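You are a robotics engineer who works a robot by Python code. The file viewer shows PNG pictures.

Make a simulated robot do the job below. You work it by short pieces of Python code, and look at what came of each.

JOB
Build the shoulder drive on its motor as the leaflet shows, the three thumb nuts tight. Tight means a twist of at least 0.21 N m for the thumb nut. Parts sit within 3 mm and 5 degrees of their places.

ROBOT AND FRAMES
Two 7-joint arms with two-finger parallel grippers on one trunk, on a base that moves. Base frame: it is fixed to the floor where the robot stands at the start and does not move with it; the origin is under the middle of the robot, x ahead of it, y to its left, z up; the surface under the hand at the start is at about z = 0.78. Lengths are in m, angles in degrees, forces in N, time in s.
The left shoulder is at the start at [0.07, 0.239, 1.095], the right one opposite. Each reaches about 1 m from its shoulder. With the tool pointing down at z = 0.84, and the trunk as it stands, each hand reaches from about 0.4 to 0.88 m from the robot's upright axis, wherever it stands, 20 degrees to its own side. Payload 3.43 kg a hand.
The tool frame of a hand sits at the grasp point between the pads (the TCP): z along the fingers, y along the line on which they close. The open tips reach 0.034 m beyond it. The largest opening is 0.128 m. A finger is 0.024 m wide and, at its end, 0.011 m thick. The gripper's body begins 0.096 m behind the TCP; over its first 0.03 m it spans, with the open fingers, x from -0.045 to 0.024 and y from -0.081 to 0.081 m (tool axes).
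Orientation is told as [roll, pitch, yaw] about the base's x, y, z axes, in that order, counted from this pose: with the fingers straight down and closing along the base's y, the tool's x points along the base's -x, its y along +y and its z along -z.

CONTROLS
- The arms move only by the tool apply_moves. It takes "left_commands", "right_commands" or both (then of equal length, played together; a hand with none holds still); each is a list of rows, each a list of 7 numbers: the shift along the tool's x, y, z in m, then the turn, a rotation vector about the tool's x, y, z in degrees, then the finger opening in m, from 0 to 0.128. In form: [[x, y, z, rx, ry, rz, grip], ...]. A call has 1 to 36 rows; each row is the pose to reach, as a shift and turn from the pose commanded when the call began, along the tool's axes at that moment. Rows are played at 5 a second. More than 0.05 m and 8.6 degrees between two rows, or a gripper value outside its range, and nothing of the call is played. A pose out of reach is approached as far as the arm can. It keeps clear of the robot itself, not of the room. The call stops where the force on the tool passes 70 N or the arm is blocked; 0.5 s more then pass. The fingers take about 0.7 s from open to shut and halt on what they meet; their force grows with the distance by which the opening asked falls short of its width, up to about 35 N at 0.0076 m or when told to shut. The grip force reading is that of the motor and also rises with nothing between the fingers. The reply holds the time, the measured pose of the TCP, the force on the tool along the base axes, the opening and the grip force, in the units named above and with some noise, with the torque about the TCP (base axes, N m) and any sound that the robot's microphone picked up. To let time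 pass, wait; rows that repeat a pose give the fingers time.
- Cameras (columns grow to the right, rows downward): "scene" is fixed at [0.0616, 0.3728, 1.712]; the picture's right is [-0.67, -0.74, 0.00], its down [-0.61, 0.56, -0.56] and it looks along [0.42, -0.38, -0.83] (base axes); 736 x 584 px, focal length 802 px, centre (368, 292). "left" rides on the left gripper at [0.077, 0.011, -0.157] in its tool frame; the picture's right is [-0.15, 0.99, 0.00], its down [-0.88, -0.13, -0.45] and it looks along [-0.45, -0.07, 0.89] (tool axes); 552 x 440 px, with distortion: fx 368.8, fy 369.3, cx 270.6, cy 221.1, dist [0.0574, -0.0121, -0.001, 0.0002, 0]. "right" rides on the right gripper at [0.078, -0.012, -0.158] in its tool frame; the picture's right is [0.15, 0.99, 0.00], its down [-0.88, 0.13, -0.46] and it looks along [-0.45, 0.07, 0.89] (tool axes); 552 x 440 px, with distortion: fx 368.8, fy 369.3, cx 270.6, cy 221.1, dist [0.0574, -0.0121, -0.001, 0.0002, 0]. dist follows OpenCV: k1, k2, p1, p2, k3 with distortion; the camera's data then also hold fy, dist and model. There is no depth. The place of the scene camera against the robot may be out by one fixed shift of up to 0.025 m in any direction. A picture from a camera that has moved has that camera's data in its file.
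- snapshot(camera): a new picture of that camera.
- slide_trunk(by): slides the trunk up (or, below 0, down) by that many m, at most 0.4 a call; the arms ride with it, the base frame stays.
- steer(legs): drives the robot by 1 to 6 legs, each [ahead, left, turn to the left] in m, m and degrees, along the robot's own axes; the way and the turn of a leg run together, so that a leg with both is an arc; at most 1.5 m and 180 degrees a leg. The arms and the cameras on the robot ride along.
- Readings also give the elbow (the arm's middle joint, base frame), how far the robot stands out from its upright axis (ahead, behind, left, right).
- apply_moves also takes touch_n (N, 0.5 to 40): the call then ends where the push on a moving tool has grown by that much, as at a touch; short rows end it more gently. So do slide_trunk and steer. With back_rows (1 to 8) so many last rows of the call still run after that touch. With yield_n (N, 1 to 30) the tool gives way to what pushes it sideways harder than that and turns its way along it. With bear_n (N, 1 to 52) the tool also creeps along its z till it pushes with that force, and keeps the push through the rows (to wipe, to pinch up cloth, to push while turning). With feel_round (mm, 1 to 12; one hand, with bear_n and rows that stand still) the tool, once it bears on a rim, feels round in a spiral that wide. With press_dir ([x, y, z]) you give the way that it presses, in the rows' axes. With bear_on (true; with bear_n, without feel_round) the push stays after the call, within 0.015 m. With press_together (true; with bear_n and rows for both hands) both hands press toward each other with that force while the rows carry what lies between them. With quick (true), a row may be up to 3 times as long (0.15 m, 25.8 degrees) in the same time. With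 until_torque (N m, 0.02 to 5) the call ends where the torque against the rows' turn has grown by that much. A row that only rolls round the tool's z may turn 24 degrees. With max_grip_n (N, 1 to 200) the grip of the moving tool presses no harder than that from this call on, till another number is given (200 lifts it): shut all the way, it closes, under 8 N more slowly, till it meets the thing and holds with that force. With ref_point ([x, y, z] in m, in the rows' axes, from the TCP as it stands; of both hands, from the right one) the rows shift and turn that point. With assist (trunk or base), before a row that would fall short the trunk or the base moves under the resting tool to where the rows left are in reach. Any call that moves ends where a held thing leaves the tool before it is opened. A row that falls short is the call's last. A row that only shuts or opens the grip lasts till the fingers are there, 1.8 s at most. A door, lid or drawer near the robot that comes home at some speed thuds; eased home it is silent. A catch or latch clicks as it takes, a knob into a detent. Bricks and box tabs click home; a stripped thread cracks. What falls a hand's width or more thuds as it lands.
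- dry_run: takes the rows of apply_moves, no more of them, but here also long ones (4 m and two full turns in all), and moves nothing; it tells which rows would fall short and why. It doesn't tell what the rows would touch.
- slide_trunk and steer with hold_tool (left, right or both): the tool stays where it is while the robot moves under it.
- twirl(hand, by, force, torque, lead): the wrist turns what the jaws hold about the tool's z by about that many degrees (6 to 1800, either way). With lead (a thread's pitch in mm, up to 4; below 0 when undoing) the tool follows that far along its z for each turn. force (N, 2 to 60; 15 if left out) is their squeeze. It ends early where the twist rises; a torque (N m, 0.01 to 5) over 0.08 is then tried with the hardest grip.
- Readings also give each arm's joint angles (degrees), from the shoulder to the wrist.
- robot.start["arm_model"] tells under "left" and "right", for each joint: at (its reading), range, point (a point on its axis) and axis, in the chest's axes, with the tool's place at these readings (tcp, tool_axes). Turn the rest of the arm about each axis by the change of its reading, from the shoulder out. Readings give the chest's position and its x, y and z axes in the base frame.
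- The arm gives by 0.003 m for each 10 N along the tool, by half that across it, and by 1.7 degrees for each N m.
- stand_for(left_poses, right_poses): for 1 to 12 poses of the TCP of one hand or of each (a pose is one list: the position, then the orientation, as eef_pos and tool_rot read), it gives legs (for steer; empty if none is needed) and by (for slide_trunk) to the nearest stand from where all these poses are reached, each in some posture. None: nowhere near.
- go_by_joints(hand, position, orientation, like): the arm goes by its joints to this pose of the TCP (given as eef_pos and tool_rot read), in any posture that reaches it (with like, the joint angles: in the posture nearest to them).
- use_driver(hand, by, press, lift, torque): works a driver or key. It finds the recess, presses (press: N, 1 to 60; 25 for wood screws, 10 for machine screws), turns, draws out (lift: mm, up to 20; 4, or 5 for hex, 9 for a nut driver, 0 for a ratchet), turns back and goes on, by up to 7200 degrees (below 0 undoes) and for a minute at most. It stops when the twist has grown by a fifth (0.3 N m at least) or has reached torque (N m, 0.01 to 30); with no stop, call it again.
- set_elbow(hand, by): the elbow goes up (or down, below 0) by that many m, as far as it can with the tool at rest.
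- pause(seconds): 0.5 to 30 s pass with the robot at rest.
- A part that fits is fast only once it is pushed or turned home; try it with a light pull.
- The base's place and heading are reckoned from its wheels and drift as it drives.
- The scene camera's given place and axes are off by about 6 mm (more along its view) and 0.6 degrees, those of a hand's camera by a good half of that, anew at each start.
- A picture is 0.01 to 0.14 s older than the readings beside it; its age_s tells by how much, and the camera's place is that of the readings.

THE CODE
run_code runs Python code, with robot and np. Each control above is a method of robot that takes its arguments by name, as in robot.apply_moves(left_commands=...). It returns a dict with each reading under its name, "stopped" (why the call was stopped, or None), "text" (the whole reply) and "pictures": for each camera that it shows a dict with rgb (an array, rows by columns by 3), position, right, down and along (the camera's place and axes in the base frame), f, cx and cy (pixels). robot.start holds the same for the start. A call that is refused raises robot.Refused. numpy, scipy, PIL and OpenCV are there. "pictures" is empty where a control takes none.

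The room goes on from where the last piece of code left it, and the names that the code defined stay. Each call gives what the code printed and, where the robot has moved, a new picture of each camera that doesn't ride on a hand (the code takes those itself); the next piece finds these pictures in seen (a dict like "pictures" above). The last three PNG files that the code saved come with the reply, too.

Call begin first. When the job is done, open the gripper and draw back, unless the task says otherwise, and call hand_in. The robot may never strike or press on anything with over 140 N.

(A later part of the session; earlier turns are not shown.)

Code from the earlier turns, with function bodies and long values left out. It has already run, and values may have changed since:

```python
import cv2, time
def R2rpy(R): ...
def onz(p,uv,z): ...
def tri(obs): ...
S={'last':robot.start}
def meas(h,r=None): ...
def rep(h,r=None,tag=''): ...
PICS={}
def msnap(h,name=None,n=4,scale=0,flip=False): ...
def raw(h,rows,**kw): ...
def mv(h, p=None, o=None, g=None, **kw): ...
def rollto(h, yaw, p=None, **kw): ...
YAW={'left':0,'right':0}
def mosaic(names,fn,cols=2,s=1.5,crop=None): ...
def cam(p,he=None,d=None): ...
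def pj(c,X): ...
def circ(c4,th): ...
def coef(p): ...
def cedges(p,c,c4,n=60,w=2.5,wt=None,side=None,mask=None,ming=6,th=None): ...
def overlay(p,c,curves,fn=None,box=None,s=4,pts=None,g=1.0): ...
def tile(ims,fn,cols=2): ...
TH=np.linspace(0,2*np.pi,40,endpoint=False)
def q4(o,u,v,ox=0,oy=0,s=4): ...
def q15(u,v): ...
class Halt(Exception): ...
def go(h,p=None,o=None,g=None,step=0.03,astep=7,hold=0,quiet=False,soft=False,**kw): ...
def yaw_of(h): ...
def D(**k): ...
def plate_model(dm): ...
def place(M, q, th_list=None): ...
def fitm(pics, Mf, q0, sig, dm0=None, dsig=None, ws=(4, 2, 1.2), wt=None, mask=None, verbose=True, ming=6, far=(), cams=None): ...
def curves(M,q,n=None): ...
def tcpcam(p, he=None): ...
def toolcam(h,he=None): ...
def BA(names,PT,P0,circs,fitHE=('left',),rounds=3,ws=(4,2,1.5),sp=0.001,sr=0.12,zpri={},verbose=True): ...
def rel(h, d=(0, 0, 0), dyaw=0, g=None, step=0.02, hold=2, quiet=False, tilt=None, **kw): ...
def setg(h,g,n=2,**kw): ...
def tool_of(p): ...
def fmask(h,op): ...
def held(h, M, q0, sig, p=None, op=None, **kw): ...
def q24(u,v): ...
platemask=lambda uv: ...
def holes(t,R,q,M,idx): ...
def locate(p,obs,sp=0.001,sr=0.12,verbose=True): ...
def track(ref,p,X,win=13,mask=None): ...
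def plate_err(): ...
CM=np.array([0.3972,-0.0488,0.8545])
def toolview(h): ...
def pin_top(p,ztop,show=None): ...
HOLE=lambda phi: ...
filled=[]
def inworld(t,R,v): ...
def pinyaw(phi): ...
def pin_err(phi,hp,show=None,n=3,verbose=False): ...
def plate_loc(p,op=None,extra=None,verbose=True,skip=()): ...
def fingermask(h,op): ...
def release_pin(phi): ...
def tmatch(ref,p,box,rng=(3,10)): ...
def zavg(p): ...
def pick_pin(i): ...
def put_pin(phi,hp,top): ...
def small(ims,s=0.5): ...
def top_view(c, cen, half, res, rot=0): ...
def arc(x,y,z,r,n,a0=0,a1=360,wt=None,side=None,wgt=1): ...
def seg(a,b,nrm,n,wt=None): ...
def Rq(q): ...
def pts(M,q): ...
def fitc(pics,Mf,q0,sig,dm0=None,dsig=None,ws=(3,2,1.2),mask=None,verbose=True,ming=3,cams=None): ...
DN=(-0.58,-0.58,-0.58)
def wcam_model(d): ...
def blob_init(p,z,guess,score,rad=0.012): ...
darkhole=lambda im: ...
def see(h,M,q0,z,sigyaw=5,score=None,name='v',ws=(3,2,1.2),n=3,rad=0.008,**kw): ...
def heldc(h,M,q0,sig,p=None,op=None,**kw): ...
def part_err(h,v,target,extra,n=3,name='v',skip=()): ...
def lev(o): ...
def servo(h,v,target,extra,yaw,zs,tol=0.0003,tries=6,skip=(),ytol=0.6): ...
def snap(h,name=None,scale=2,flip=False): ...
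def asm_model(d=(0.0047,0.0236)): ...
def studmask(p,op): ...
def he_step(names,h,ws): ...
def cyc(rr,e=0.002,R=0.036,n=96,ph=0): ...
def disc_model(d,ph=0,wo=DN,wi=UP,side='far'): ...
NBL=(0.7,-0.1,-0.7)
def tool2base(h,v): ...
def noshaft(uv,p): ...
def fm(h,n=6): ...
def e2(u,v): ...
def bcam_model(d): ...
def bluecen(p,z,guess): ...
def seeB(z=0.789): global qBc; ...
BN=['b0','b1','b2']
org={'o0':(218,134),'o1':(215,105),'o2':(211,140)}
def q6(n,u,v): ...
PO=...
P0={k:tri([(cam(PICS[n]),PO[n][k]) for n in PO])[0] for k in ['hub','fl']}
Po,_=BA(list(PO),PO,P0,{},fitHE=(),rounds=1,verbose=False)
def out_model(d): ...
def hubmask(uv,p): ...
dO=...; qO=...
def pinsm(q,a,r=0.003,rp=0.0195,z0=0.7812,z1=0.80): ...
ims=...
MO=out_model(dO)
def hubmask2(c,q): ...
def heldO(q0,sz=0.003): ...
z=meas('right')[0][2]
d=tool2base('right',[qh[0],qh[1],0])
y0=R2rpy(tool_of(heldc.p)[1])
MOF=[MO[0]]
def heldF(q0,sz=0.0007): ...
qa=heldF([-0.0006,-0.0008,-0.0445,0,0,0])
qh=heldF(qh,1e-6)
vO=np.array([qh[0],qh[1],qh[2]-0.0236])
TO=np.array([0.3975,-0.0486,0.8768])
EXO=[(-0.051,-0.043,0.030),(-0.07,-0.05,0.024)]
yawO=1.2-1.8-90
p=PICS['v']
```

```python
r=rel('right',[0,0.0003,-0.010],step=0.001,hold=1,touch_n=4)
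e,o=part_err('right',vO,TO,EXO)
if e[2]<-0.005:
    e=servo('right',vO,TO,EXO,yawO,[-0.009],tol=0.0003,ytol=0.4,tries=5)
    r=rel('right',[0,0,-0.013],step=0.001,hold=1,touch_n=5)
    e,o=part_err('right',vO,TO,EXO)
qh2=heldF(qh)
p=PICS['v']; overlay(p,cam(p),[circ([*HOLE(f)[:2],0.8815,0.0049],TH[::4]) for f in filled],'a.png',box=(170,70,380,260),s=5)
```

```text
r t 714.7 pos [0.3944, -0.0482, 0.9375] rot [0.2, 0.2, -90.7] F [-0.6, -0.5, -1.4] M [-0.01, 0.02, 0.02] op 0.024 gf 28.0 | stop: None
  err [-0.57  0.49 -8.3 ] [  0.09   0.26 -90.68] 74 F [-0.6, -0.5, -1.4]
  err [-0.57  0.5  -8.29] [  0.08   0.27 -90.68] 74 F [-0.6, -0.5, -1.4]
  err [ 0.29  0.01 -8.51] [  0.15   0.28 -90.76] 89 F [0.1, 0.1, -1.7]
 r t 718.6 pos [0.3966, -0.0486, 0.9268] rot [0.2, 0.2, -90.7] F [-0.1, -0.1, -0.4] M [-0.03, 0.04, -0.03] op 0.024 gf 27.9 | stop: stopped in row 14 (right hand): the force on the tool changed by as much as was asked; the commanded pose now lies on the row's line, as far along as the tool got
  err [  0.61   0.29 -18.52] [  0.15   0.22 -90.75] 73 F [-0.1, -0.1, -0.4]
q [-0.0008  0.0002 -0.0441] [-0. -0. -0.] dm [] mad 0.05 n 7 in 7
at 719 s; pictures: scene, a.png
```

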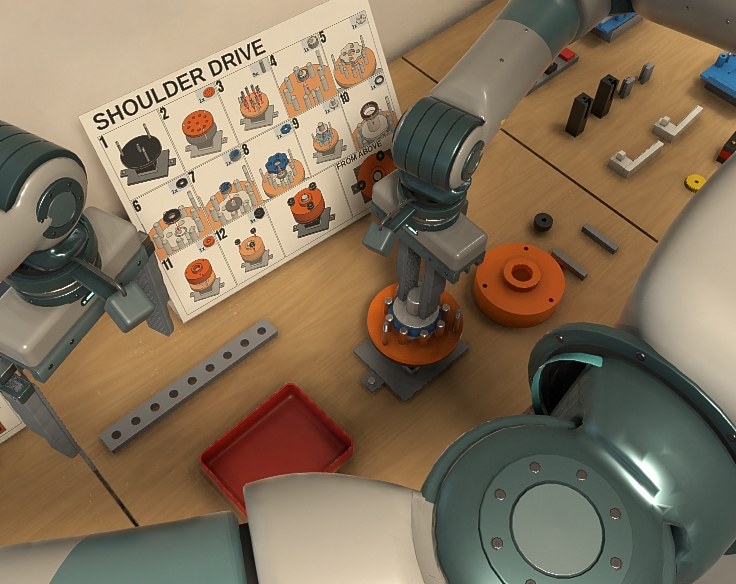

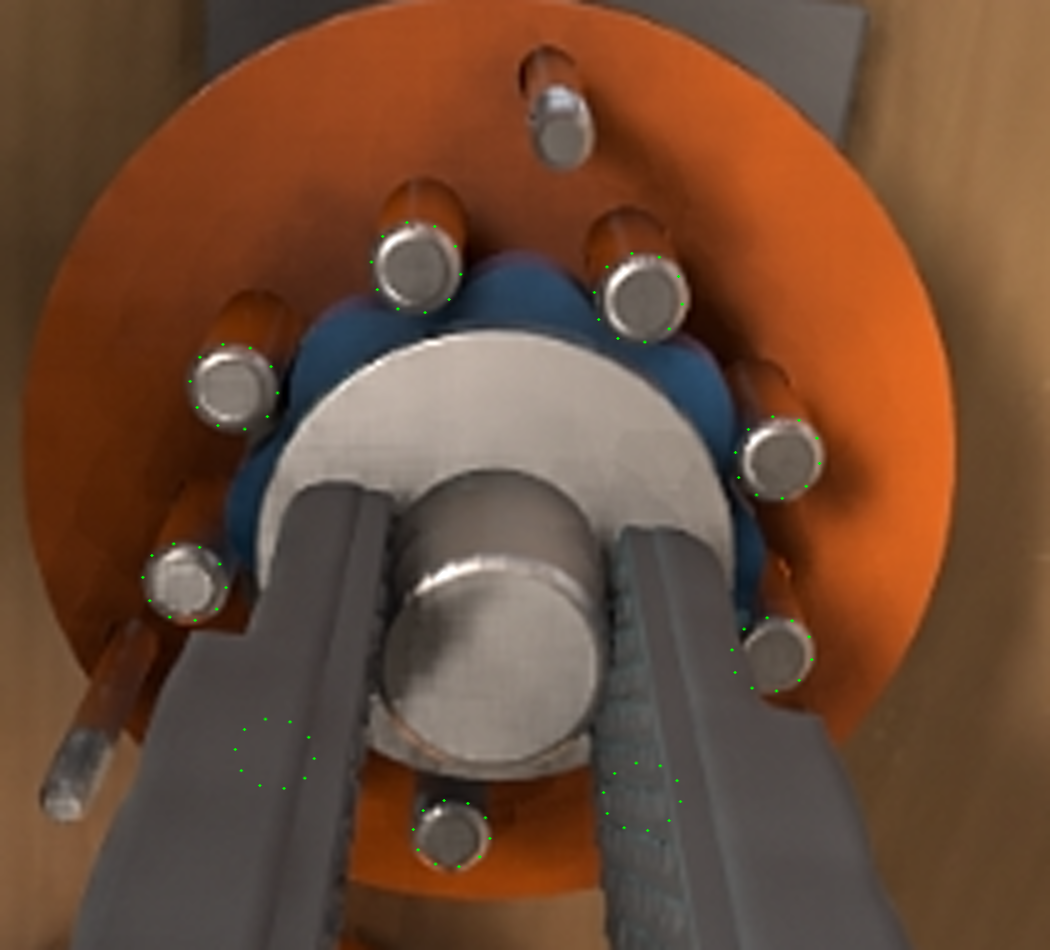

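```python
TO=np.array([0.3971,-0.0486,0.8768])
rel('right',[-0.0005,0,0.0012],quiet=True)
e=servo('right',vO,TO,EXO,yawO,[-0.0172],tol=0.00025,ytol=0.6,tries=9)
r=raw('right',[[0,0,0,0,0,0,0]]*5,bear_n=3); rep('right'); e,o=part_err('right',vO,TO,EXO)
setg('right',0.036)
rel('right',[0,0,0.03],step=0.006,hold=0); rel('right',[0,0,0.02],step=0.01); setg('right',0.10)
msnap('right','b0',n=4); rollto('right',-20,[CM[0]+0.005,CM[1],0.97]); msnap('right','b1',n=4); rollto('right',50,[CM[0],CM[1]+0.005,0.97]); msnap('right','b2',n=4)
for n in BN: plate_loc(PICS[n],op=0.10,skip=[(CM[0],CM[1],0.88,0.912,0.014)])
def hm(uv,p):
    c=cam(p); hull=cv2.convexHull(pj(c,np.vstack([circ([*TO[:2],z,0.0137],TH) for z in(0.882,0.911)])).astype(np.float32))
    ins=np.array([cv2.pointPolygonTest(hull,(float(a),float(b)),False)>0 for a,b in uv]); return ~ins if len(uv)==72 else np.ones(len(uv),bool)
qo,_=fitc([PICS[n] for n in BN],[arc(0,0,0,0.0282,72,wt=DN)],[*TO[:2],0.882,0,0,0],[.001,.001,.002,1e-3,1e-3,1e-3],ws=(2,1.5,1.2),mask=hm)
qt,dt=fitc([PICS[n] for n in BN],lambda d:[arc(0,0,0,d[0],40,side='far')],[*TO[:2],0.910,0,0,0],[.001,.001,.002,1e-3,1e-3,1e-3],[0.0122],[0.001],ws=(2,1.5,1.2))
tile([overlay(PICS[n],cam(PICS[n]),[circ([*qo[:3],0.0282],TH),circ([*qt[:3],dt[0]],TH[::2])],box=(200,70,350,220),s=4) for n in BN],'a.png',cols=3)
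```

```text
err [ -0.16   0.3  -17.53] [  0.11   0.27 -90.67] 74 F [0.1, -0.6, 0.1]
  err [  0.63   0.39 -16.78] [  0.19   0.28 -90.75] 75 F [-0.6, 0.4, -0.3]
  err [  0.29  -0.11 -17.69] [  0.2    0.29 -90.68] 76 F [0.4, 0.1, -0.6]
  err [  0.3   -0.2  -17.77] [  0.18   0.28 -90.69] 76 F [0.5, 0.1, -0.6]
  err [ -0.05   0.39 -16.73] [  0.12   0.28 -90.72] 75 F [-1.2, 0.3, -1.2]
  err [ -0.32  -0.21 -17.02] [  0.1    0.32 -90.76] 86 F [0.3, 0.2, -0.5]
  err [  0.75  -0.65 -17.02] [  0.14   0.25 -90.74] 73 F [0.7, -0.5, -1.1]
  err [ -0.94  -0.07 -16.97] [  0.09   0.36 -90.79] 77 F [0.6, 0.3, -0.8]
  err [ -0.41   0.19 -18.03] [  0.2    0.22 -90.85] 74 F [-0.4, 0.4, -1.0]
  err [  0.89  -0.19 -16.86] [  0.09   0.39 -90.77] 89 F [0.0, -0.3, -0.2]
 r t 727.1 pos [0.3955, -0.049, 0.9265] rot [0.2, 0.1, -90.7] F [0.4, -0.7, 3.3] M [-0.04, 0.01, 0.0] op 0.024 gf 27.4 | stop: None
  err [  0.53   0.09 -18.68] [  0.23   0.11 -90.64] 73 F [0.4, -0.7, 3.3]
 r t 728.3 pos [0.3956, -0.0495, 0.9269] rot [0.1, 0.1, -90.7] F [0.1, -0.5, -0.5] M [0.01, 0.0, 0.04] op 0.0356 gf 0.0 | stop: None
 r t 729.9 pos [0.3957, -0.0502, 0.9552] rot [0.1, 0.1, -90.7] F [-0.3, -0.5, 0.4] M [0.0, 0.01, -0.02] op 0.0356 gf 0.1 | stop: None
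 r t 730.8 pos [0.3949, -0.0476, 0.9751] rot [0.1, 0.1, -90.7] F [-0.4, -0.4, -0.2] M [0.02, 0.0, 0.0] op 0.0356 gf 0.0 | stop: None
 r t 731.7 pos [0.3951, -0.0476, 0.9747] rot [0.1, 0.0, -90.7] F [0.3, 0.1, 0.7] M [-0.02, -0.01, 0.0] op 0.0998 gf 0.0 | stop: None
 r t 734.0 pos [0.4025, -0.0494, 0.9709] rot [-0.2, 0.2, -20.1] F [0.0, -1.0, -0.7] M [0.02, 0.01, 0.03] op 0.0998 gf 0.0 | stop: None
 r t 736.3 pos [0.3976, -0.045, 0.9707] rot [0.0, 0.0, 50.3] F [-0.7, -0.6, 0.4] M [0.03, 0.01, 0.0] op 0.0998 gf 0.1 | stop: None
q [ 0.3966 -0.0481  0.859 ] [90.   -0.1  -0.02] dm [] mad 0.06 n 100 in 100
q [ 0.3955 -0.0478  0.8592] [90.   -0.22 -0.11] dm [] mad 0.08 n 109 in 109
q [ 0.3943 -0.0461  0.8586] [90.3   0.18  0.07] dm [] mad 0.09 n 126 in 116
q [ 0.3979 -0.048   0.8821] [0. 0. 0.] dm [] mad 0.21 n 216 in 189
q [ 0.3978 -0.0479  0.9098] [-0.  0.  0.] dm [12.43] mad 0.15 n 60 in 55
at 736 s; pictures: scene, a.png
```

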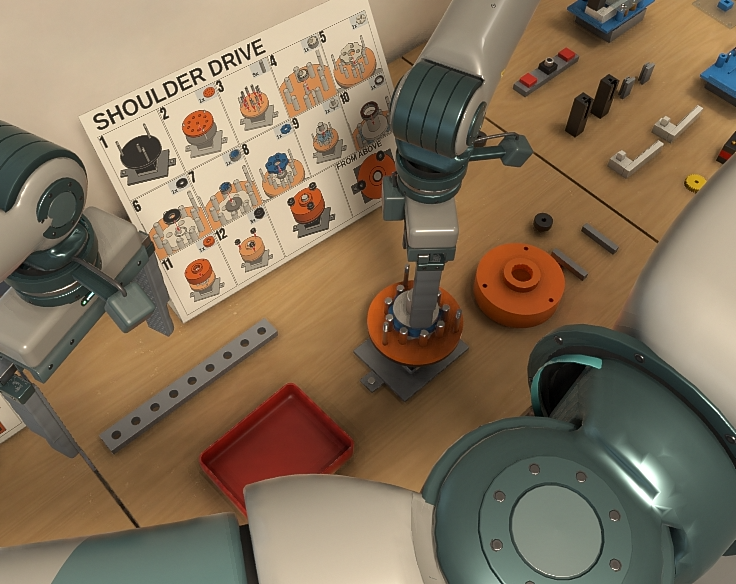

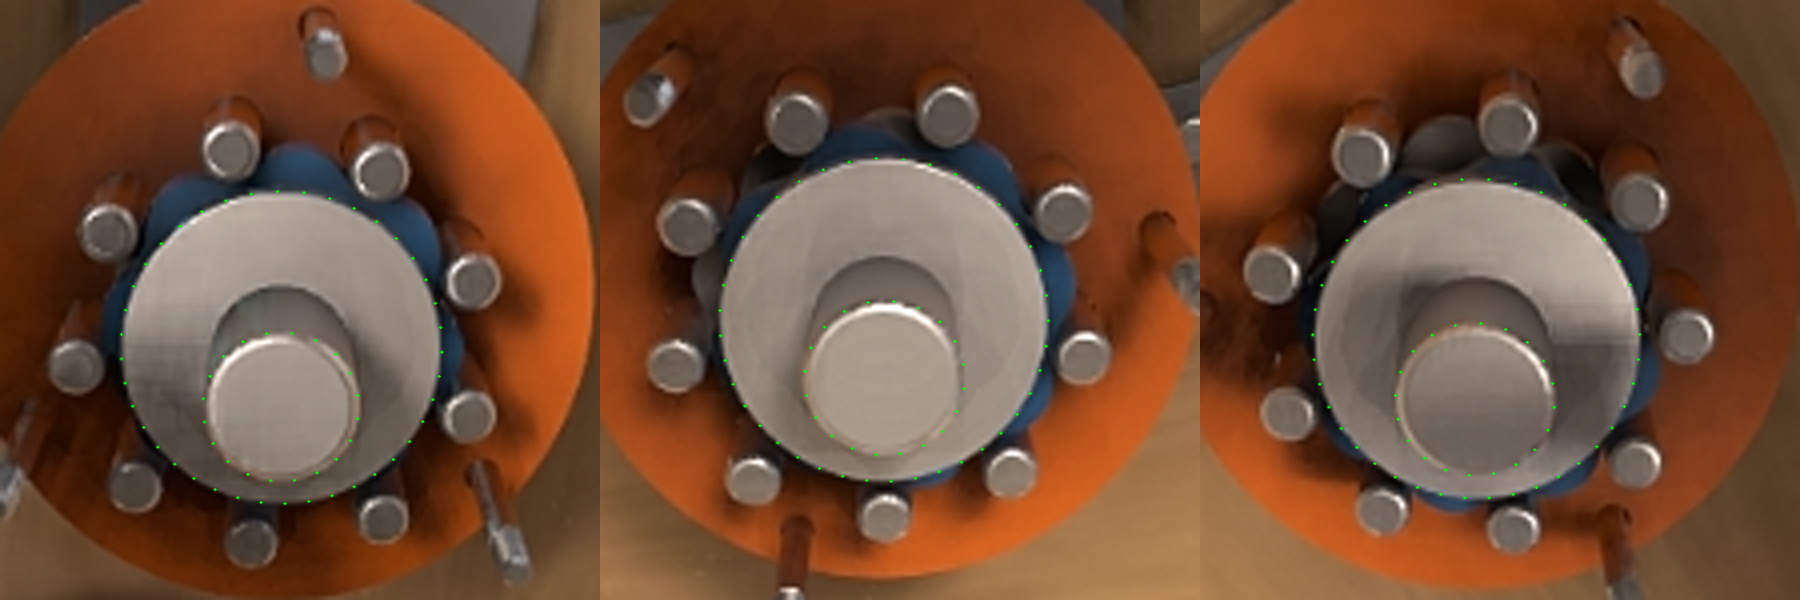

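```python
mv('right',[0.44,-0.12,0.98]); rollto('right',0,[0.5327,-0.2437,0.90],g=0.052); mv('right',[0.5327,-0.2437,0.835])
RED=(0.5,-0.7,-0.4); NRED=(-0.5,0.7,0.4)
def ring_model(d): return [arc(0,0,0,d[0],60,wt=NRED),arc(0,0,0,d[1],50,wt=RED)]
p=msnap('right','v',n=4); p['d']=np.r_[0,0,zavg(p)-tool_of(p)[0][2],0,0,0]
qR,dR=fitc([p],ring_model,[0.5327,-0.2437,0.7875,0,0,0],[.003,.003,1e-6,1e-3,1e-3,1e-3],[0.017,0.0142],[.001,.001],ws=(3,2,1.5,1.2),mask=fmask('right',0.052))
im1=overlay(p,cam(p),pts(ring_model(dR),qR),s=8); im2=top_view(cam(p),qR[:3],0.025,0.00006); tile([im1,im2],'a.png')
```

```text
r t 737.6 pos [0.4395, -0.1196, 0.9791] rot [-0.1, 0.0, 50.0] F [0.7, 0.5, 0.8] M [-0.01, 0.0, -0.03] op 0.0998 gf 0.0 | stop: None
 r t 740.3 pos [0.5328, -0.2427, 0.8988] rot [0.3, 0.1, 0.2] F [-0.7, 0.4, -0.5] M [0.02, 0.0, 0.01] op 0.0516 gf 0.0 | stop: None
 r t 741.6 pos [0.5326, -0.2438, 0.837] rot [0.3, 0.1, 0.2] F [-0.2, -0.2, -0.3] M [0.02, -0.01, 0.01] op 0.0516 gf 0.0 | stop: None
q [ 0.532  -0.2428  0.7875] [-0.  0. -0.] dm [16.93 14.24] mad 0.09 n 104 in 97
at 742 s; pictures: scene, a.png
```

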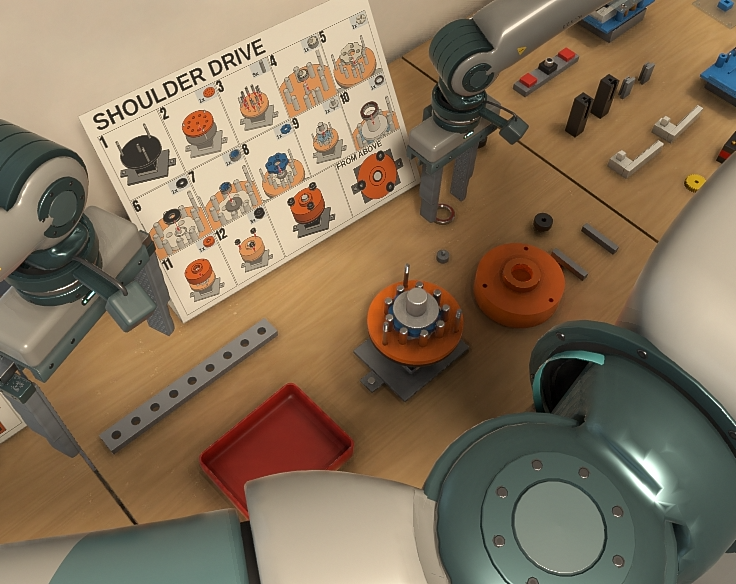

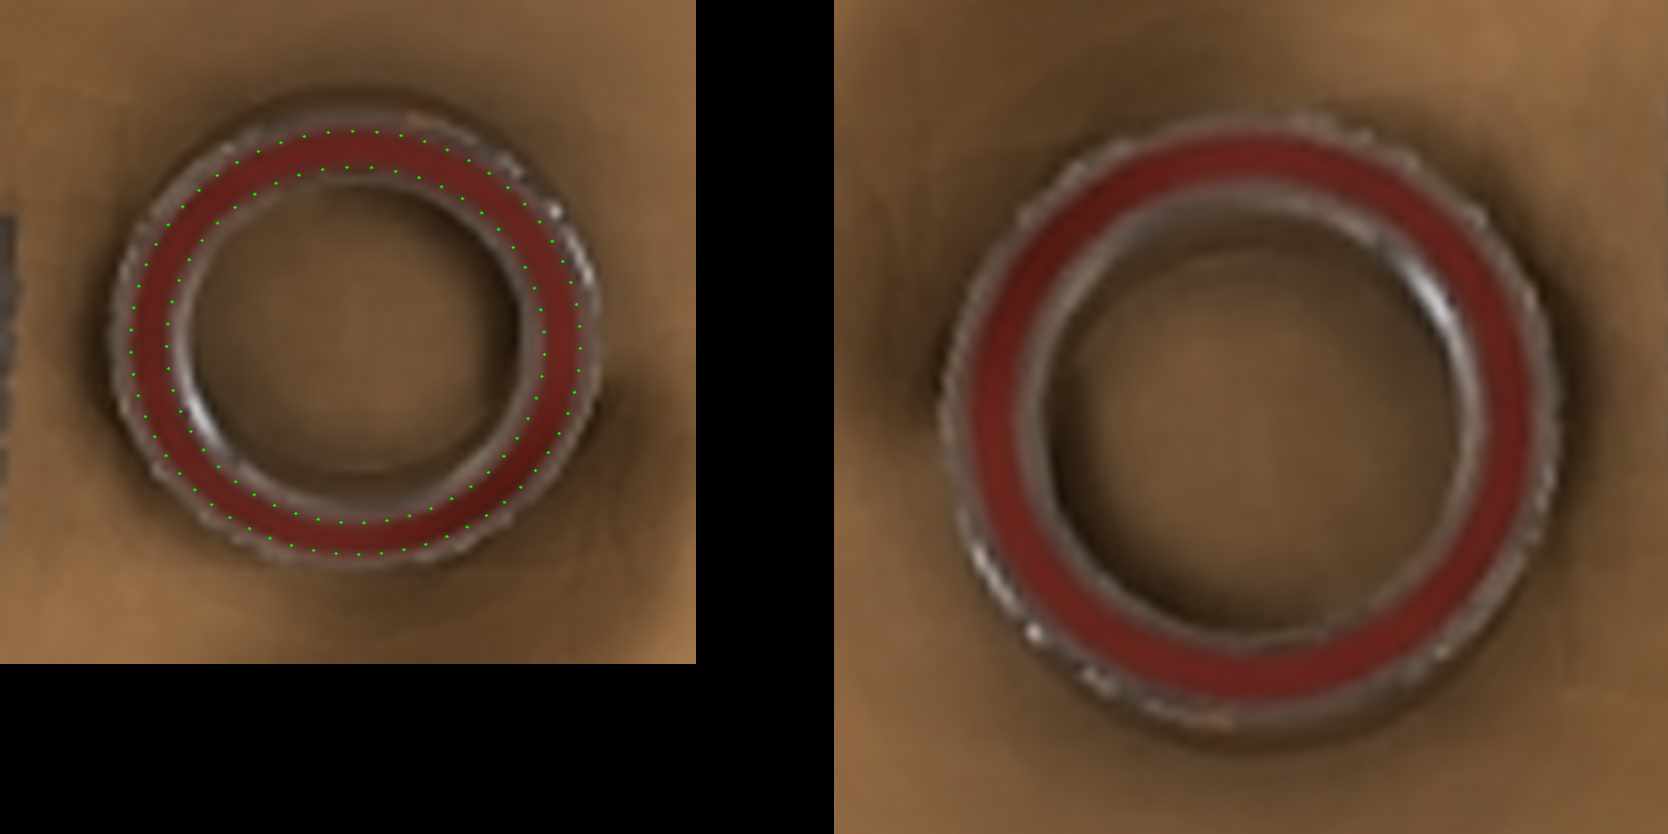

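```python
t,R=tool_of(PICS['v']); d=qR[:3]-t; rel('right',[d[0],d[1],0.824-t[2]],tilt=lev(R2rpy(R)),step=0.006,quiet=True)
MR=ring_model(dR)
qh,_=heldc('right',MR,[0,0,-0.0368,0,0,0],[.003,.003,.001,1e-3,1e-3,1e-3],ws=(4,2,1.2)); d=tool2base('right',[qh[0],qh[1],0])
r=rel('right',[d[0],d[1],-0.014],step=0.001,hold=0,touch_n=3)
qh,dR=heldc('right',ring_model,[0,0,-0.0272,0,0,0],[.003,.003,1e-6,1e-3,1e-3,1e-3],dm0=dR,dsig=[.001,.001],ws=(4,2,1.2)); MR=ring_model(dR)
d=tool2base('right',[qh[0],qh[1],0]); rel('right',[d[0]*.7,d[1]*.7,0.0013])
qa,_=heldc('right',MR,[0,0,-0.0283,0,0,0],[.003,.003,.001,1e-3,1e-3,1e-3],ws=(4,2,1.2))
setg('right',0.0,n=3,max_grip_n=30)
rel('right',[0,0,0.025],step=0.005)
qh,_=heldc('right',MR,[qa[0],0,qa[2],0,0,0],[.003,.003,.0004,1e-3,1e-3,1e-3],ws=(3,2,1.2))
mv('right',[0.48,-0.18,0.985],step=0.02); rollto('right',-90,[0.396,-0.047,0.98],step=0.02)
qh2,_=heldc('right',MR,qh,[.003,.003,1e-6,1e-3,1e-3,1e-3],ws=(2,1.2))
vR=np.array([qh[0],qh[1],qh[2]-0.007]); TR=np.array([0.3978,-0.048,0.9098]); EXR=[(-0.037,-0.027,0.021)]; SK=[(CM[0],CM[1],0.88,0.912,0.014)]
e=servo('right',vR,TR,EXR,-90,[0.015,0.006,0.0015],tol=0.0003,ytol=1,tries=8,skip=SK)
p=PICS['v']; overlay(p,cam(p),[circ([*TR,0.0124],TH[::2])],'a.png',box=(210,120,340,245),s=7,g=0.8)
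```

```text
q [-0.0005  0.     -0.0369] [0. 0. 0.] dm [] mad 0.09 n 109 in 107
 r t 746.0 pos [0.5325, -0.2472, 0.814] rot [0.0, -0.2, 0.1] F [0.1, 0.4, 0.2] M [0.04, 0.02, 0.01] op 0.0516 gf 0.3 | stop: stopped in row 15 (right hand): the force on the tool changed by as much as was asked; the commanded pose now lies on the row's line, as far along as the tool got
q [-0.0002  0.0009 -0.0272] [ 0. -0. -0.] dm [17.01 14.37] mad 0.07 n 108 in 107
 r t 746.7 pos [0.5325, -0.2443, 0.8155] rot [-0.1, -0.2, 0.0] F [0.4, 0.2, 0.0] M [-0.02, 0.04, 0.0] op 0.0516 gf 0.0 | stop: None
q [ 0.0004 -0.0005 -0.0286] [ 0.  0. -0.] dm [] mad 0.09 n 109 in 106
 r t 747.9 pos [0.5324, -0.2446, 0.8158] rot [-0.1, -0.1, 0.1] F [-0.2, 0.4, 0.8] M [0.01, -0.01, 0.05] op 0.0362 gf 27.2 | stop: None
 r t 749.4 pos [0.5316, -0.2427, 0.8393] rot [-0.1, -0.1, 0.1] F [0.3, -0.5, 0.1] M [-0.03, 0.03, -0.02] op 0.0362 gf 27.8 | stop: None
q [ 0.0003  0.0002 -0.0287] [-0.  0. -0.] dm [] mad 0.11 n 99 in 88
 r t 751.7 pos [0.4805, -0.1829, 0.9859] rot [-0.1, -0.1, 0.1] F [0.6, 0.1, -0.3] M [-0.04, 0.01, 0.01] op 0.0362 gf 27.4 | stop: None
 r t 754.9 pos [0.3967, -0.045, 0.98] rot [0.2, 0.1, -90.1] F [0.6, 0.2, -0.3] M [0.01, 0.01, -0.02] op 0.0362 gf 27.6 | stop: None
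q [ 0.0003  0.0002 -0.0287] [-0.  0. -0.] dm [] mad 0.08 n 101 in 98
  err [ 0.27  1.46 33.34] [  0.12   0.07 -90.32] 61 F [0.6, 0.2, -0.3]
  err [ 0.12 -0.26 15.41] [  0.18   0.01 -89.56] 66 F [-0.1, -0.4, -0.2]
  err [ 0.28 -0.83  5.8 ] [  0.11   0.22 -89.97] 79 F [0.1, -0.8, -1.3]
  err [0.61 0.16 0.91] [  0.14   0.17 -90.12] 76 F [-0.3, -0.2, -0.1]
  err [-0.09 -0.62  1.21] [  0.18   0.18 -89.98] 80 F [0.4, -0.3, 0.9]
  err [-0.5   0.2   1.47] [  0.21   0.08 -90.06] 74 F [0.1, 0.8, -0.5]
  err [-0.55  0.19  1.41] [  0.21   0.08 -90.05] 74 F [-0.4, 0.2, 0.3]
  err [-0.14  0.34  1.7 ] [  0.18   0.11 -90.05] 75 F [0.2, -0.4, 1.2]
  err [-0.11  0.39  1.69] [  0.18   0.07 -90.05] 75 F [0.4, -0.6, 0.2]
  err [ 0.27 -0.86  1.77] [  0.18   0.14 -90.13] 77 F [0.0, 0.4, 0.0]
  err [ 0.01 -0.12  1.15] [  0.16   0.13 -90.15] 74 F [0.2, -0.5, -1.2]
at 763 s; pictures: scene, a.png
```

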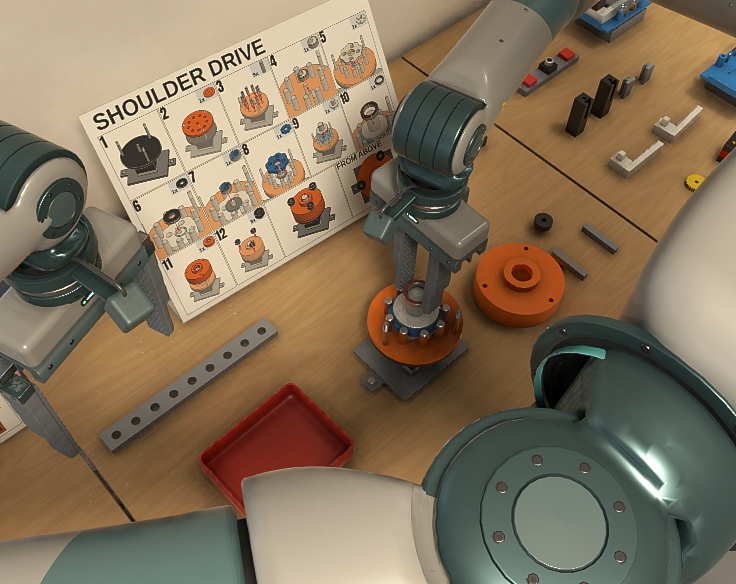

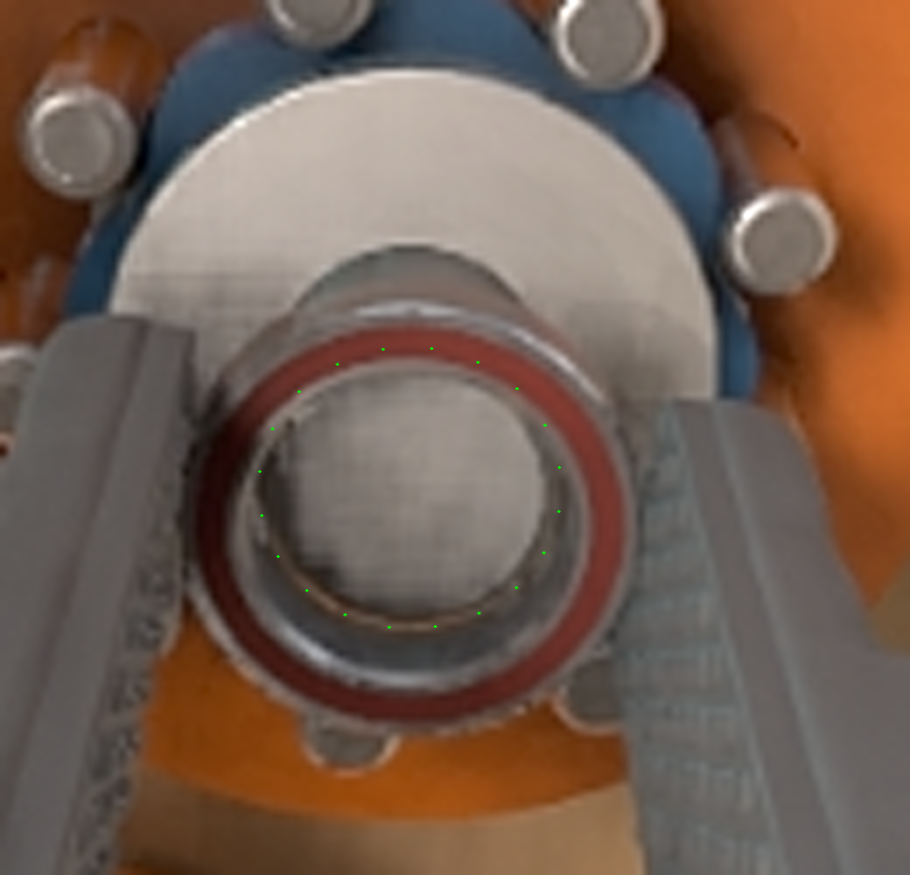

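```python
r=rel('right',[0,0,-0.010],step=0.001,hold=1,touch_n=5)
e,o=part_err('right',vR,TR,EXR,skip=SK)
if e[2]<-0.005 and not r['stopped']:
    r=rel('right',[-0.0003,-0.0002,-0.023],step=0.001,hold=1,touch_n=6)
    e,o=part_err('right',vR,TR,EXR,skip=SK)
qh2,_=heldc('right',MR,qh,[.003,.003,.001,1e-3,2,2],ws=(2,1.2),p=PICS['v'])
p=PICS['v']; overlay(p,cam(p),[circ([*TR,0.0124],TH[::2])],'a.png',box=(200,110,350,255),s=6,g=0.8)
```

```text
r t 765.4 pos [0.3946, -0.0459, 0.9373] rot [0.1, 0.0, -90.1] F [1.1, -0.1, 0.8] M [-0.03, -0.01, 0.03] op 0.0362 gf 26.4 | stop: None
  err [-0.1   0.57 -8.91] [  0.2    0.09 -90.05] 74 F [1.1, -0.1, 0.8]
 r t 770.8 pos [0.3958, -0.0479, 0.9187] rot [0.0, 0.0, -90.1] F [0.2, -0.5, -0.3] M [-0.05, 0.02, 0.01] op 0.0362 gf 28.1 | stop: stopped in row 24 (right hand): the force on the tool changed by as much as was asked; the commanded pose now lies on the row's line, as far along as the tool got
  err [ -0.07   0.27 -27.68] [  0.13   0.08 -90.  ] 69 F [0.2, -0.5, -0.3]
q [ 0.0003  0.0002 -0.0288] [-0.    0.03 -0.62] dm [] mad 0.07 n 65 in 62
at 771 s; pictures: scene, a.png
```

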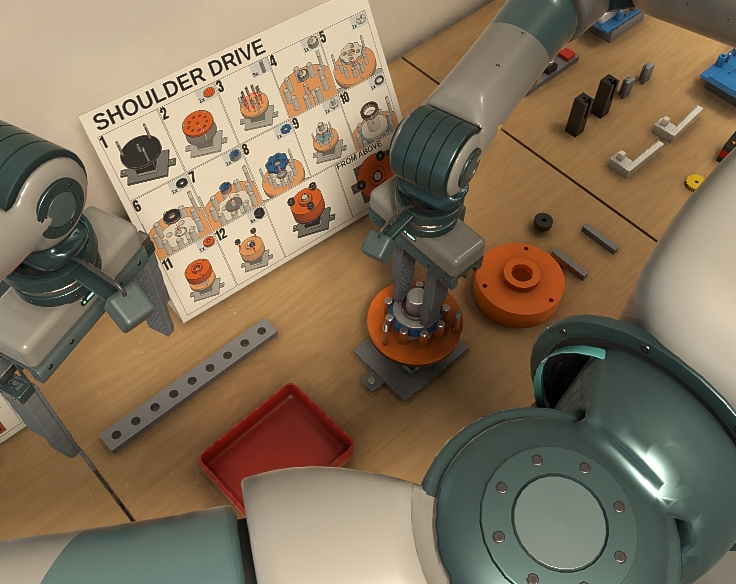

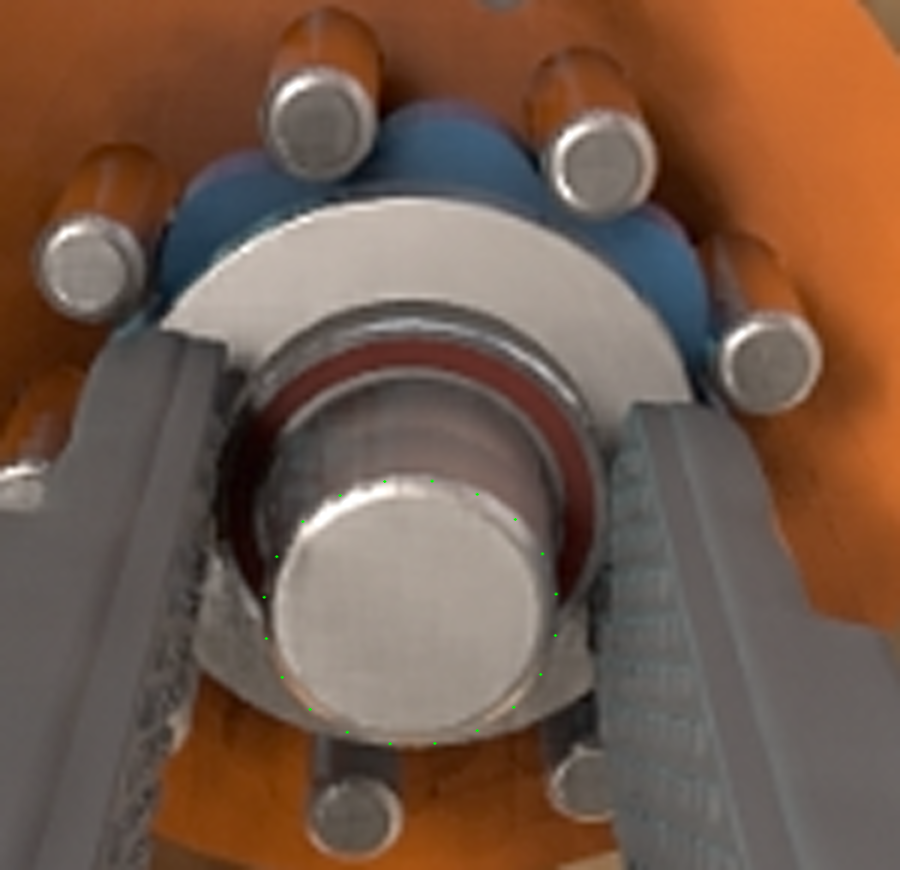

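```python
TR2=np.array([0.3970,-0.0485,0.8821])
e=servo('right',vR,TR2,EXR,-90,[0.0006],tol=0.00025,ytol=2,tries=12,skip=SK)
fm('right',2)
e,o=part_err('right',vR,TR2,EXR,skip=SK)
```

```text
err [0.73 0.77 0.01] [  0.13   0.08 -90.  ] 69 F [0.2, -0.5, -0.3]
  err [0.47 0.13 0.32] [  0.12   0.31 -90.04] 78 F [0.2, 0.3, -0.7]
  err [0.47 0.08 0.31] [  0.14   0.26 -90.08] 78 F [-0.2, 0.4, -1.2]
  err [-0.04 -0.34  1.55] [  0.23   0.1  -90.04] 69 F [0.5, -0.6, 0.4]
  err [-0.3   0.34 -0.04] [  0.19   0.06 -90.05] 72 F [0.3, -0.5, 0.6]
  err [-0.06  0.45  0.21] [  0.17   0.12 -90.04] 72 F [-0.7, -0.8, -0.1]
  err [-0.72 -0.64  1.62] [  0.18   0.2  -90.16] 75 F [-0.2, -0.2, -0.7]
  err [ 0.13 -0.4   0.49] [  0.07   0.24 -90.13] 71 F [0.1, -0.9, -0.2]
  err [ 0.15 -0.36  0.28] [  0.11   0.26 -90.12] 70 F [0.0, -0.1, 0.1]
  err [-0.1   0.44  0.39] [  0.16   0.19 -90.03] 67 F [-0.1, -1.5, -0.9]
  err [-0.21 -0.11  0.8 ] [  0.21   0.14 -90.02] 69 F [-0.1, -0.4, -0.9]
F [-0.16 -0.09 -0.26] M [-0.01   0.005 -0.01 ]
  err [ 0.2  -0.01  1.  ] [  0.11   0.14 -90.02] 71 F [-0.4, 0.2, -0.8]
at 779 s; pictures: scene
```

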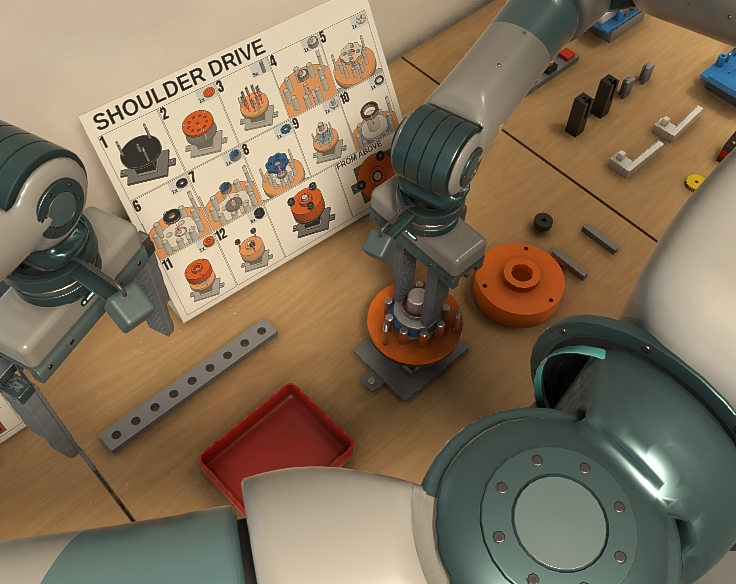

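```python
setg('right',0.046)
rel('right',[0,0,0.034],step=0.006,hold=0); rel('right',[0,0,0.02],step=0.01); setg('right',0.10)
msnap('right','b0',n=4); rollto('right',-20,[CM[0]+0.005,CM[1],0.97]); msnap('right','b1',n=4); rollto('right',50,[CM[0],CM[1]+0.005,0.97]); msnap('right','b2',n=4)
for n in BN: plate_loc(PICS[n],op=0.10,skip=SK)
qr,_=fitc([PICS[n] for n in BN],[arc(0,0,0,dR[0],72,wt=NRED)],[*TO[:2],0.889,0,0,0],[.001,.001,.002,1e-3,1e-3,1e-3],ws=(2,1.5,1.2),mask=hm)
qt,dt=fitc([PICS[n] for n in BN],lambda d:[arc(0,0,0,d[0],40,side='far')],[*TO[:2],0.910,0,0,0],[.001,.001,.002,1e-3,1e-3,1e-3],[0.0124],[0.001],ws=(2,1.5,1.2))
tile([overlay(PICS[n],cam(PICS[n]),[circ([*qr[:3],dR[0]],TH),circ([*qt[:3],dt[0]],TH[::2])],box=(200,70,350,220),s=4) for n in BN],'a.png',cols=3)
mv('right',[0.385,-0.15,0.97]); rollto('right',0,[0.385,-0.227,0.92],g=0.128); msnap('right','c0',n=4); print(S['last']['right_joint angles'])
rollto('right',-90,[0.368,-0.24,0.91]); msnap('right','c1',n=4); print(S['last']['right_joint angles'])
mosaic(['c0','c1'],'b.png',cols=2,s=3,crop=(130,20,420,280))
```

```text
r t 779.7 pos [0.3961, -0.047, 0.9207] rot [0.0, 0.0, -90.0] F [-0.9, -0.8, -1.2] M [0.03, 0.01, 0.01] op 0.046 gf 0.0 | stop: None
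 r t 781.4 pos [0.3951, -0.0479, 0.9545] rot [0.0, 0.0, -90.1] F [0.5, 0.7, -0.3] M [-0.01, -0.02, -0.03] op 0.046 gf 0.0 | stop: None
 r t 782.2 pos [0.3964, -0.0478, 0.9741] rot [0.0, 0.0, -90.0] F [0.1, 0.6, -0.1] M [0.01, -0.01, -0.02] op 0.046 gf 0.1 | stop: None
 r t 783.2 pos [0.3967, -0.0479, 0.9736] rot [-0.1, -0.1, -90.0] F [1.0, -0.2, -0.2] M [-0.03, 0.0, -0.02] op 0.0997 gf 0.1 | stop: None
 r t 785.5 pos [0.4007, -0.0477, 0.9701] rot [0.2, 0.0, -20.2] F [0.4, 0.5, 0.4] M [0.0, 0.02, 0.0] op 0.0997 gf 0.0 | stop: None
 r t 787.8 pos [0.397, -0.0448, 0.97] rot [0.1, 0.1, 50.1] F [-1.0, 0.0, 0.0] M [-0.03, 0.0, -0.01] op 0.0997 gf 0.1 | stop: None
q [ 0.3959 -0.0488  0.8591] [90.   -0.05 -0.03] dm [] mad 0.06 n 101 in 100
q [ 0.3955 -0.048   0.8597] [90.   -0.24 -0.06] dm [] mad 0.07 n 105 in 105
q [ 0.3946 -0.0478  0.8599] [90.07  0.17  0.03] dm [] mad 0.07 n 107 in 106
q [ 0.3971 -0.0482  0.8898] [-0. -0. -0.] dm [] mad 0.10 n 95 in 90
q [ 0.3968 -0.0483  0.9089] [-0. -0. -0.] dm [12.51] mad 0.19 n 65 in 58
 r t 789.1 pos [0.3863, -0.1503, 0.9705] rot [0.2, 0.0, 50.1] F [-0.3, -0.4, -0.2] M [0.03, -0.01, 0.01] op 0.0997 gf 0.0 | stop: None
 r t 791.2 pos [0.3835, -0.2275, 0.9191] rot [-0.1, 0.0, -0.2] F [-0.1, -0.8, 0.3] M [0.03, 0.0, 0.01] op 0.1279 gf 0.0 | stop: None
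[79.1, 49.3, -114.9, 135.3, -119.9, 73.0, -87.6]
 r t 794.5 pos [0.3683, -0.2406, 0.911] rot [0.1, 0.1, -89.7] F [0.1, -0.3, 0.8] M [0.0, 0.02, 0.02] op 0.1279 gf 0.1 | stop: None
[65.1, 54.0, -100.8, 136.8, -123.3, 80.5, -3.2]
at 795 s; pictures: scene, a.png, b.png
```

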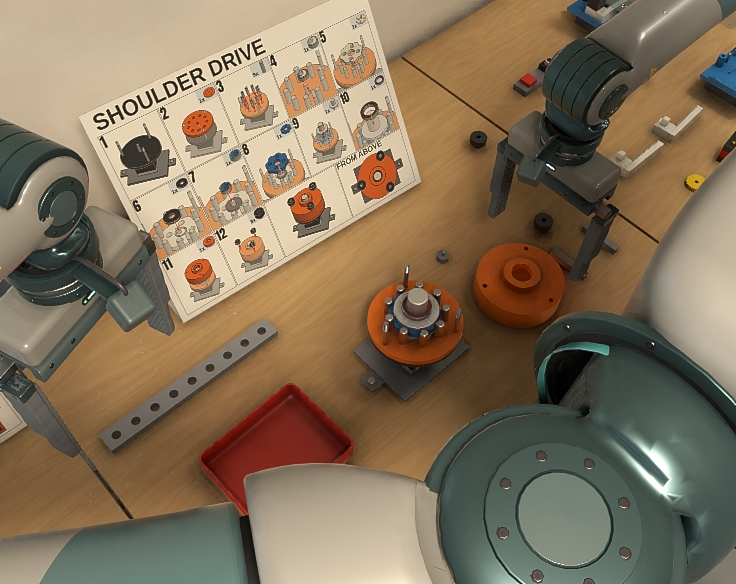

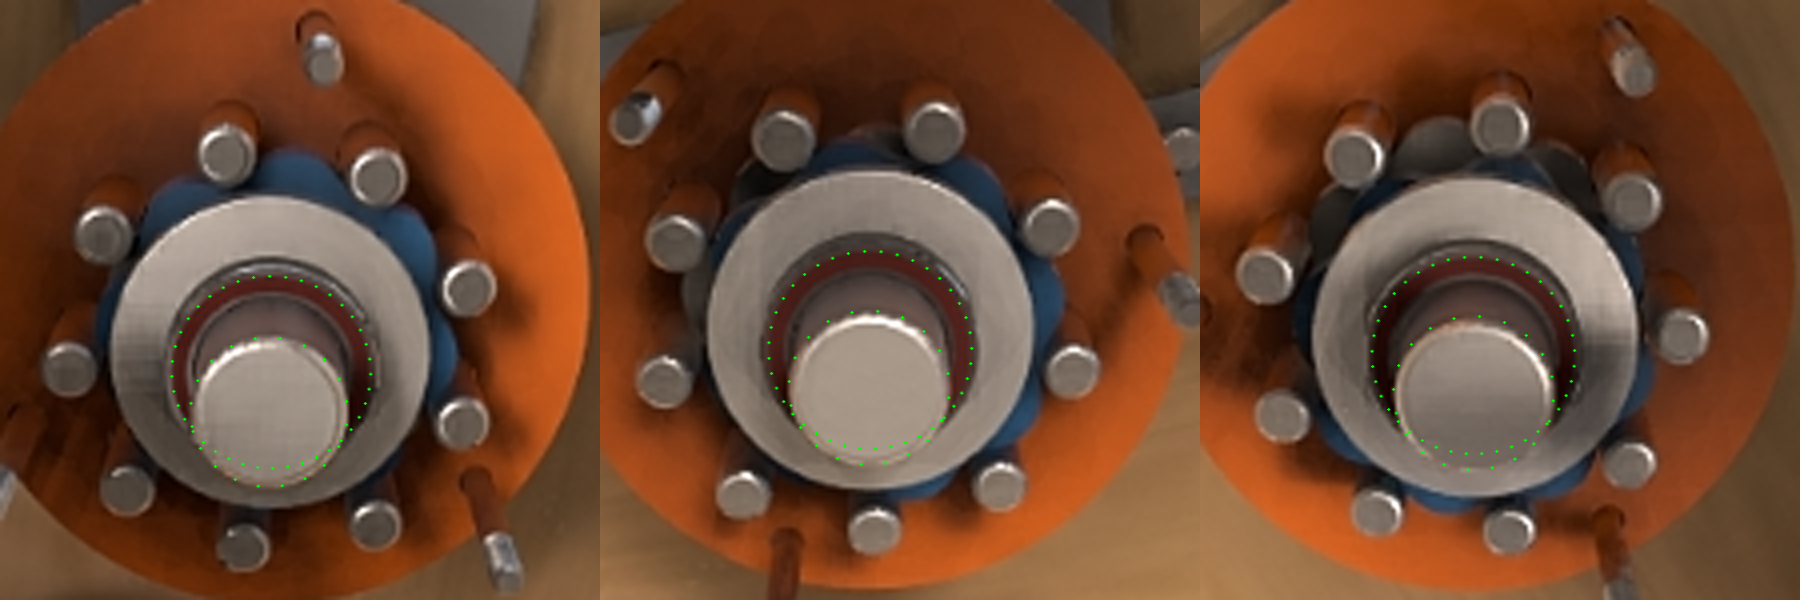

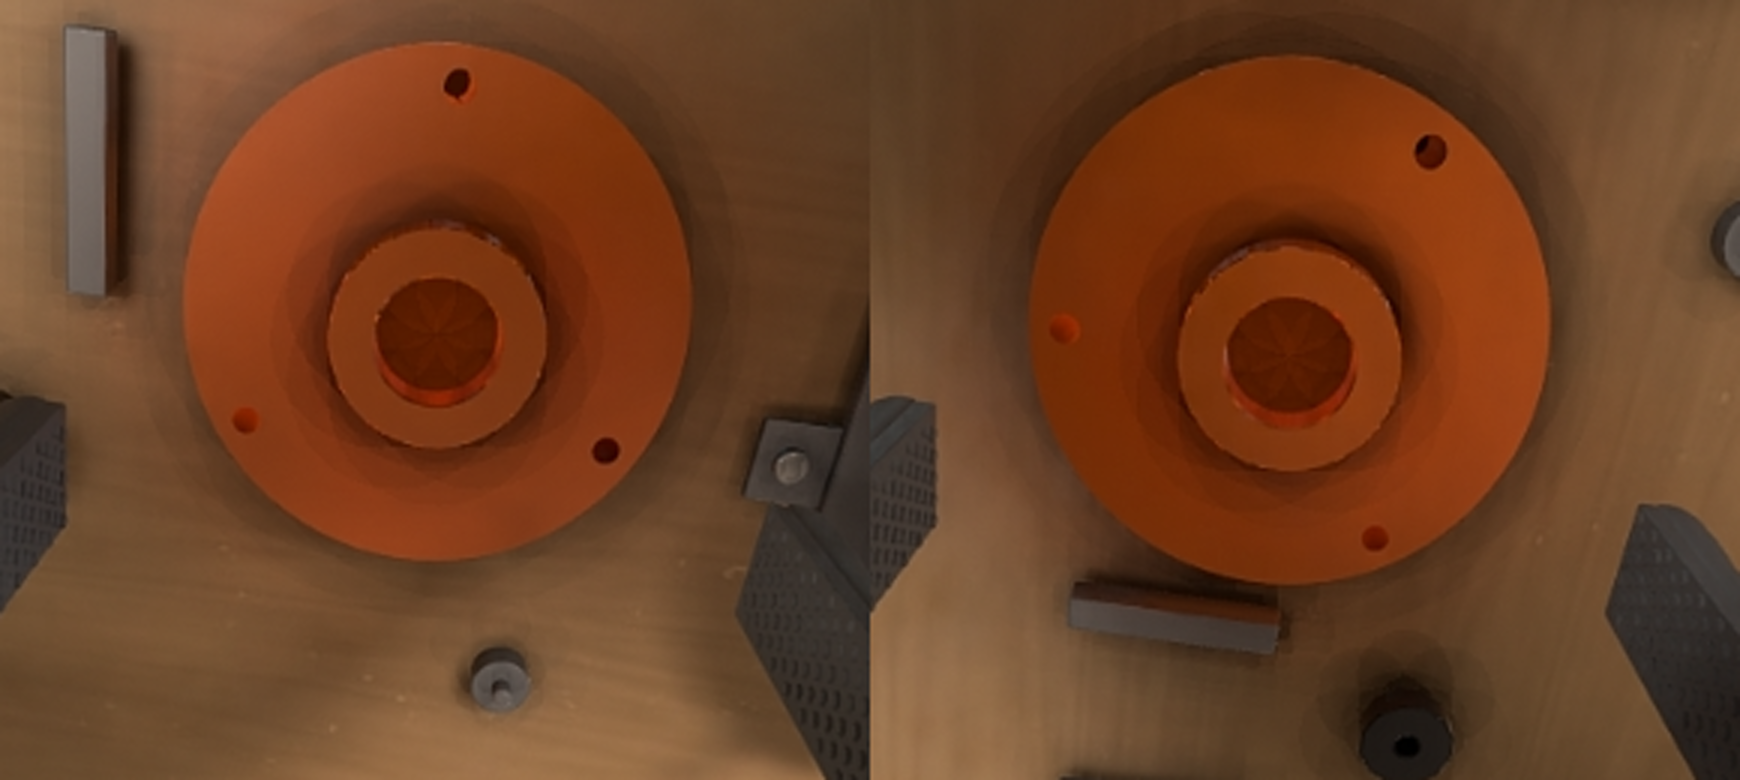

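```python
def cover_model(d):
    rs,rh,rb,hb,rbo=d
    return [arc(0,0,0,0.06,120,side='far')]+[arc(rs*np.cos(a),rs*np.sin(a),0,rh,14) for a in np.radians([0,120,240])]+[arc(0,0,hb,rb,48,side='far'),arc(0,0,hb,rbo,36)]
for n in('c0','c1'):
    p=PICS[n]; p['d']=np.r_[0,0,zavg(p)-tool_of(p)[0][2],0,0,0]
    qV,dV=fitc([p],cover_model,[0.3662,-0.2245,0.8145,63.5,0,0],[.004,.004,.003,3,.2,.2],[.052,.0033,.024,.009,.014],[.0003,.001,.002,.003,.002],ws=(6,4,2,1.2),mask=fmask('right',0.128))
MV=cover_model(dV)
im1=overlay(p,cam(p),pts(MV,qV),s=4)
mv('right',[0.38,-0.16,0.975],g=0.05); mv('right',[0.396,-0.0478,0.974],-90.0)
p=msnap('right','ref',n=6); plate_loc(p,skip=SK); print(tool_of(p)[0],R2rpy(tool_of(p)[1]))
tile([im1,cv2.resize(p['rgb'],None,fx=1.8,fy=1.8)],'a.png')
```

```text
q [ 0.3665 -0.2237  0.8145] [63.24  0.08 -0.07] dm [52.06  3.3  24.73 12.78 14.85] mad 0.11 n 225 in 208
q [ 0.3658 -0.224   0.8147] [63.13 -0.42 -0.12] dm [51.95  3.4  24.99 11.37 14.45] mad 0.10 n 215 in 206
 r t 796.3 pos [0.3801, -0.159, 0.9726] rot [0.2, 0.0, -89.8] F [0.4, 0.5, -0.9] M [0.03, -0.01, 0.03] op 0.0724 gf 0.0 | stop: None
 r t 798.0 pos [0.3954, -0.0482, 0.9748] rot [0.1, 0.0, -89.8] F [0.0, 0.7, 0.0] M [-0.01, 0.01, -0.02] op 0.0502 gf 0.0 | stop: None
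q [ 0.3954 -0.0477  0.8597] [90.   -0.04 -0.08] dm [] mad 0.07 n 82 in 82
[ 0.3957 -0.0489  0.9733] [  0.1548   0.1286 -89.766 ]
at 798 s; pictures: scene, a.png
```

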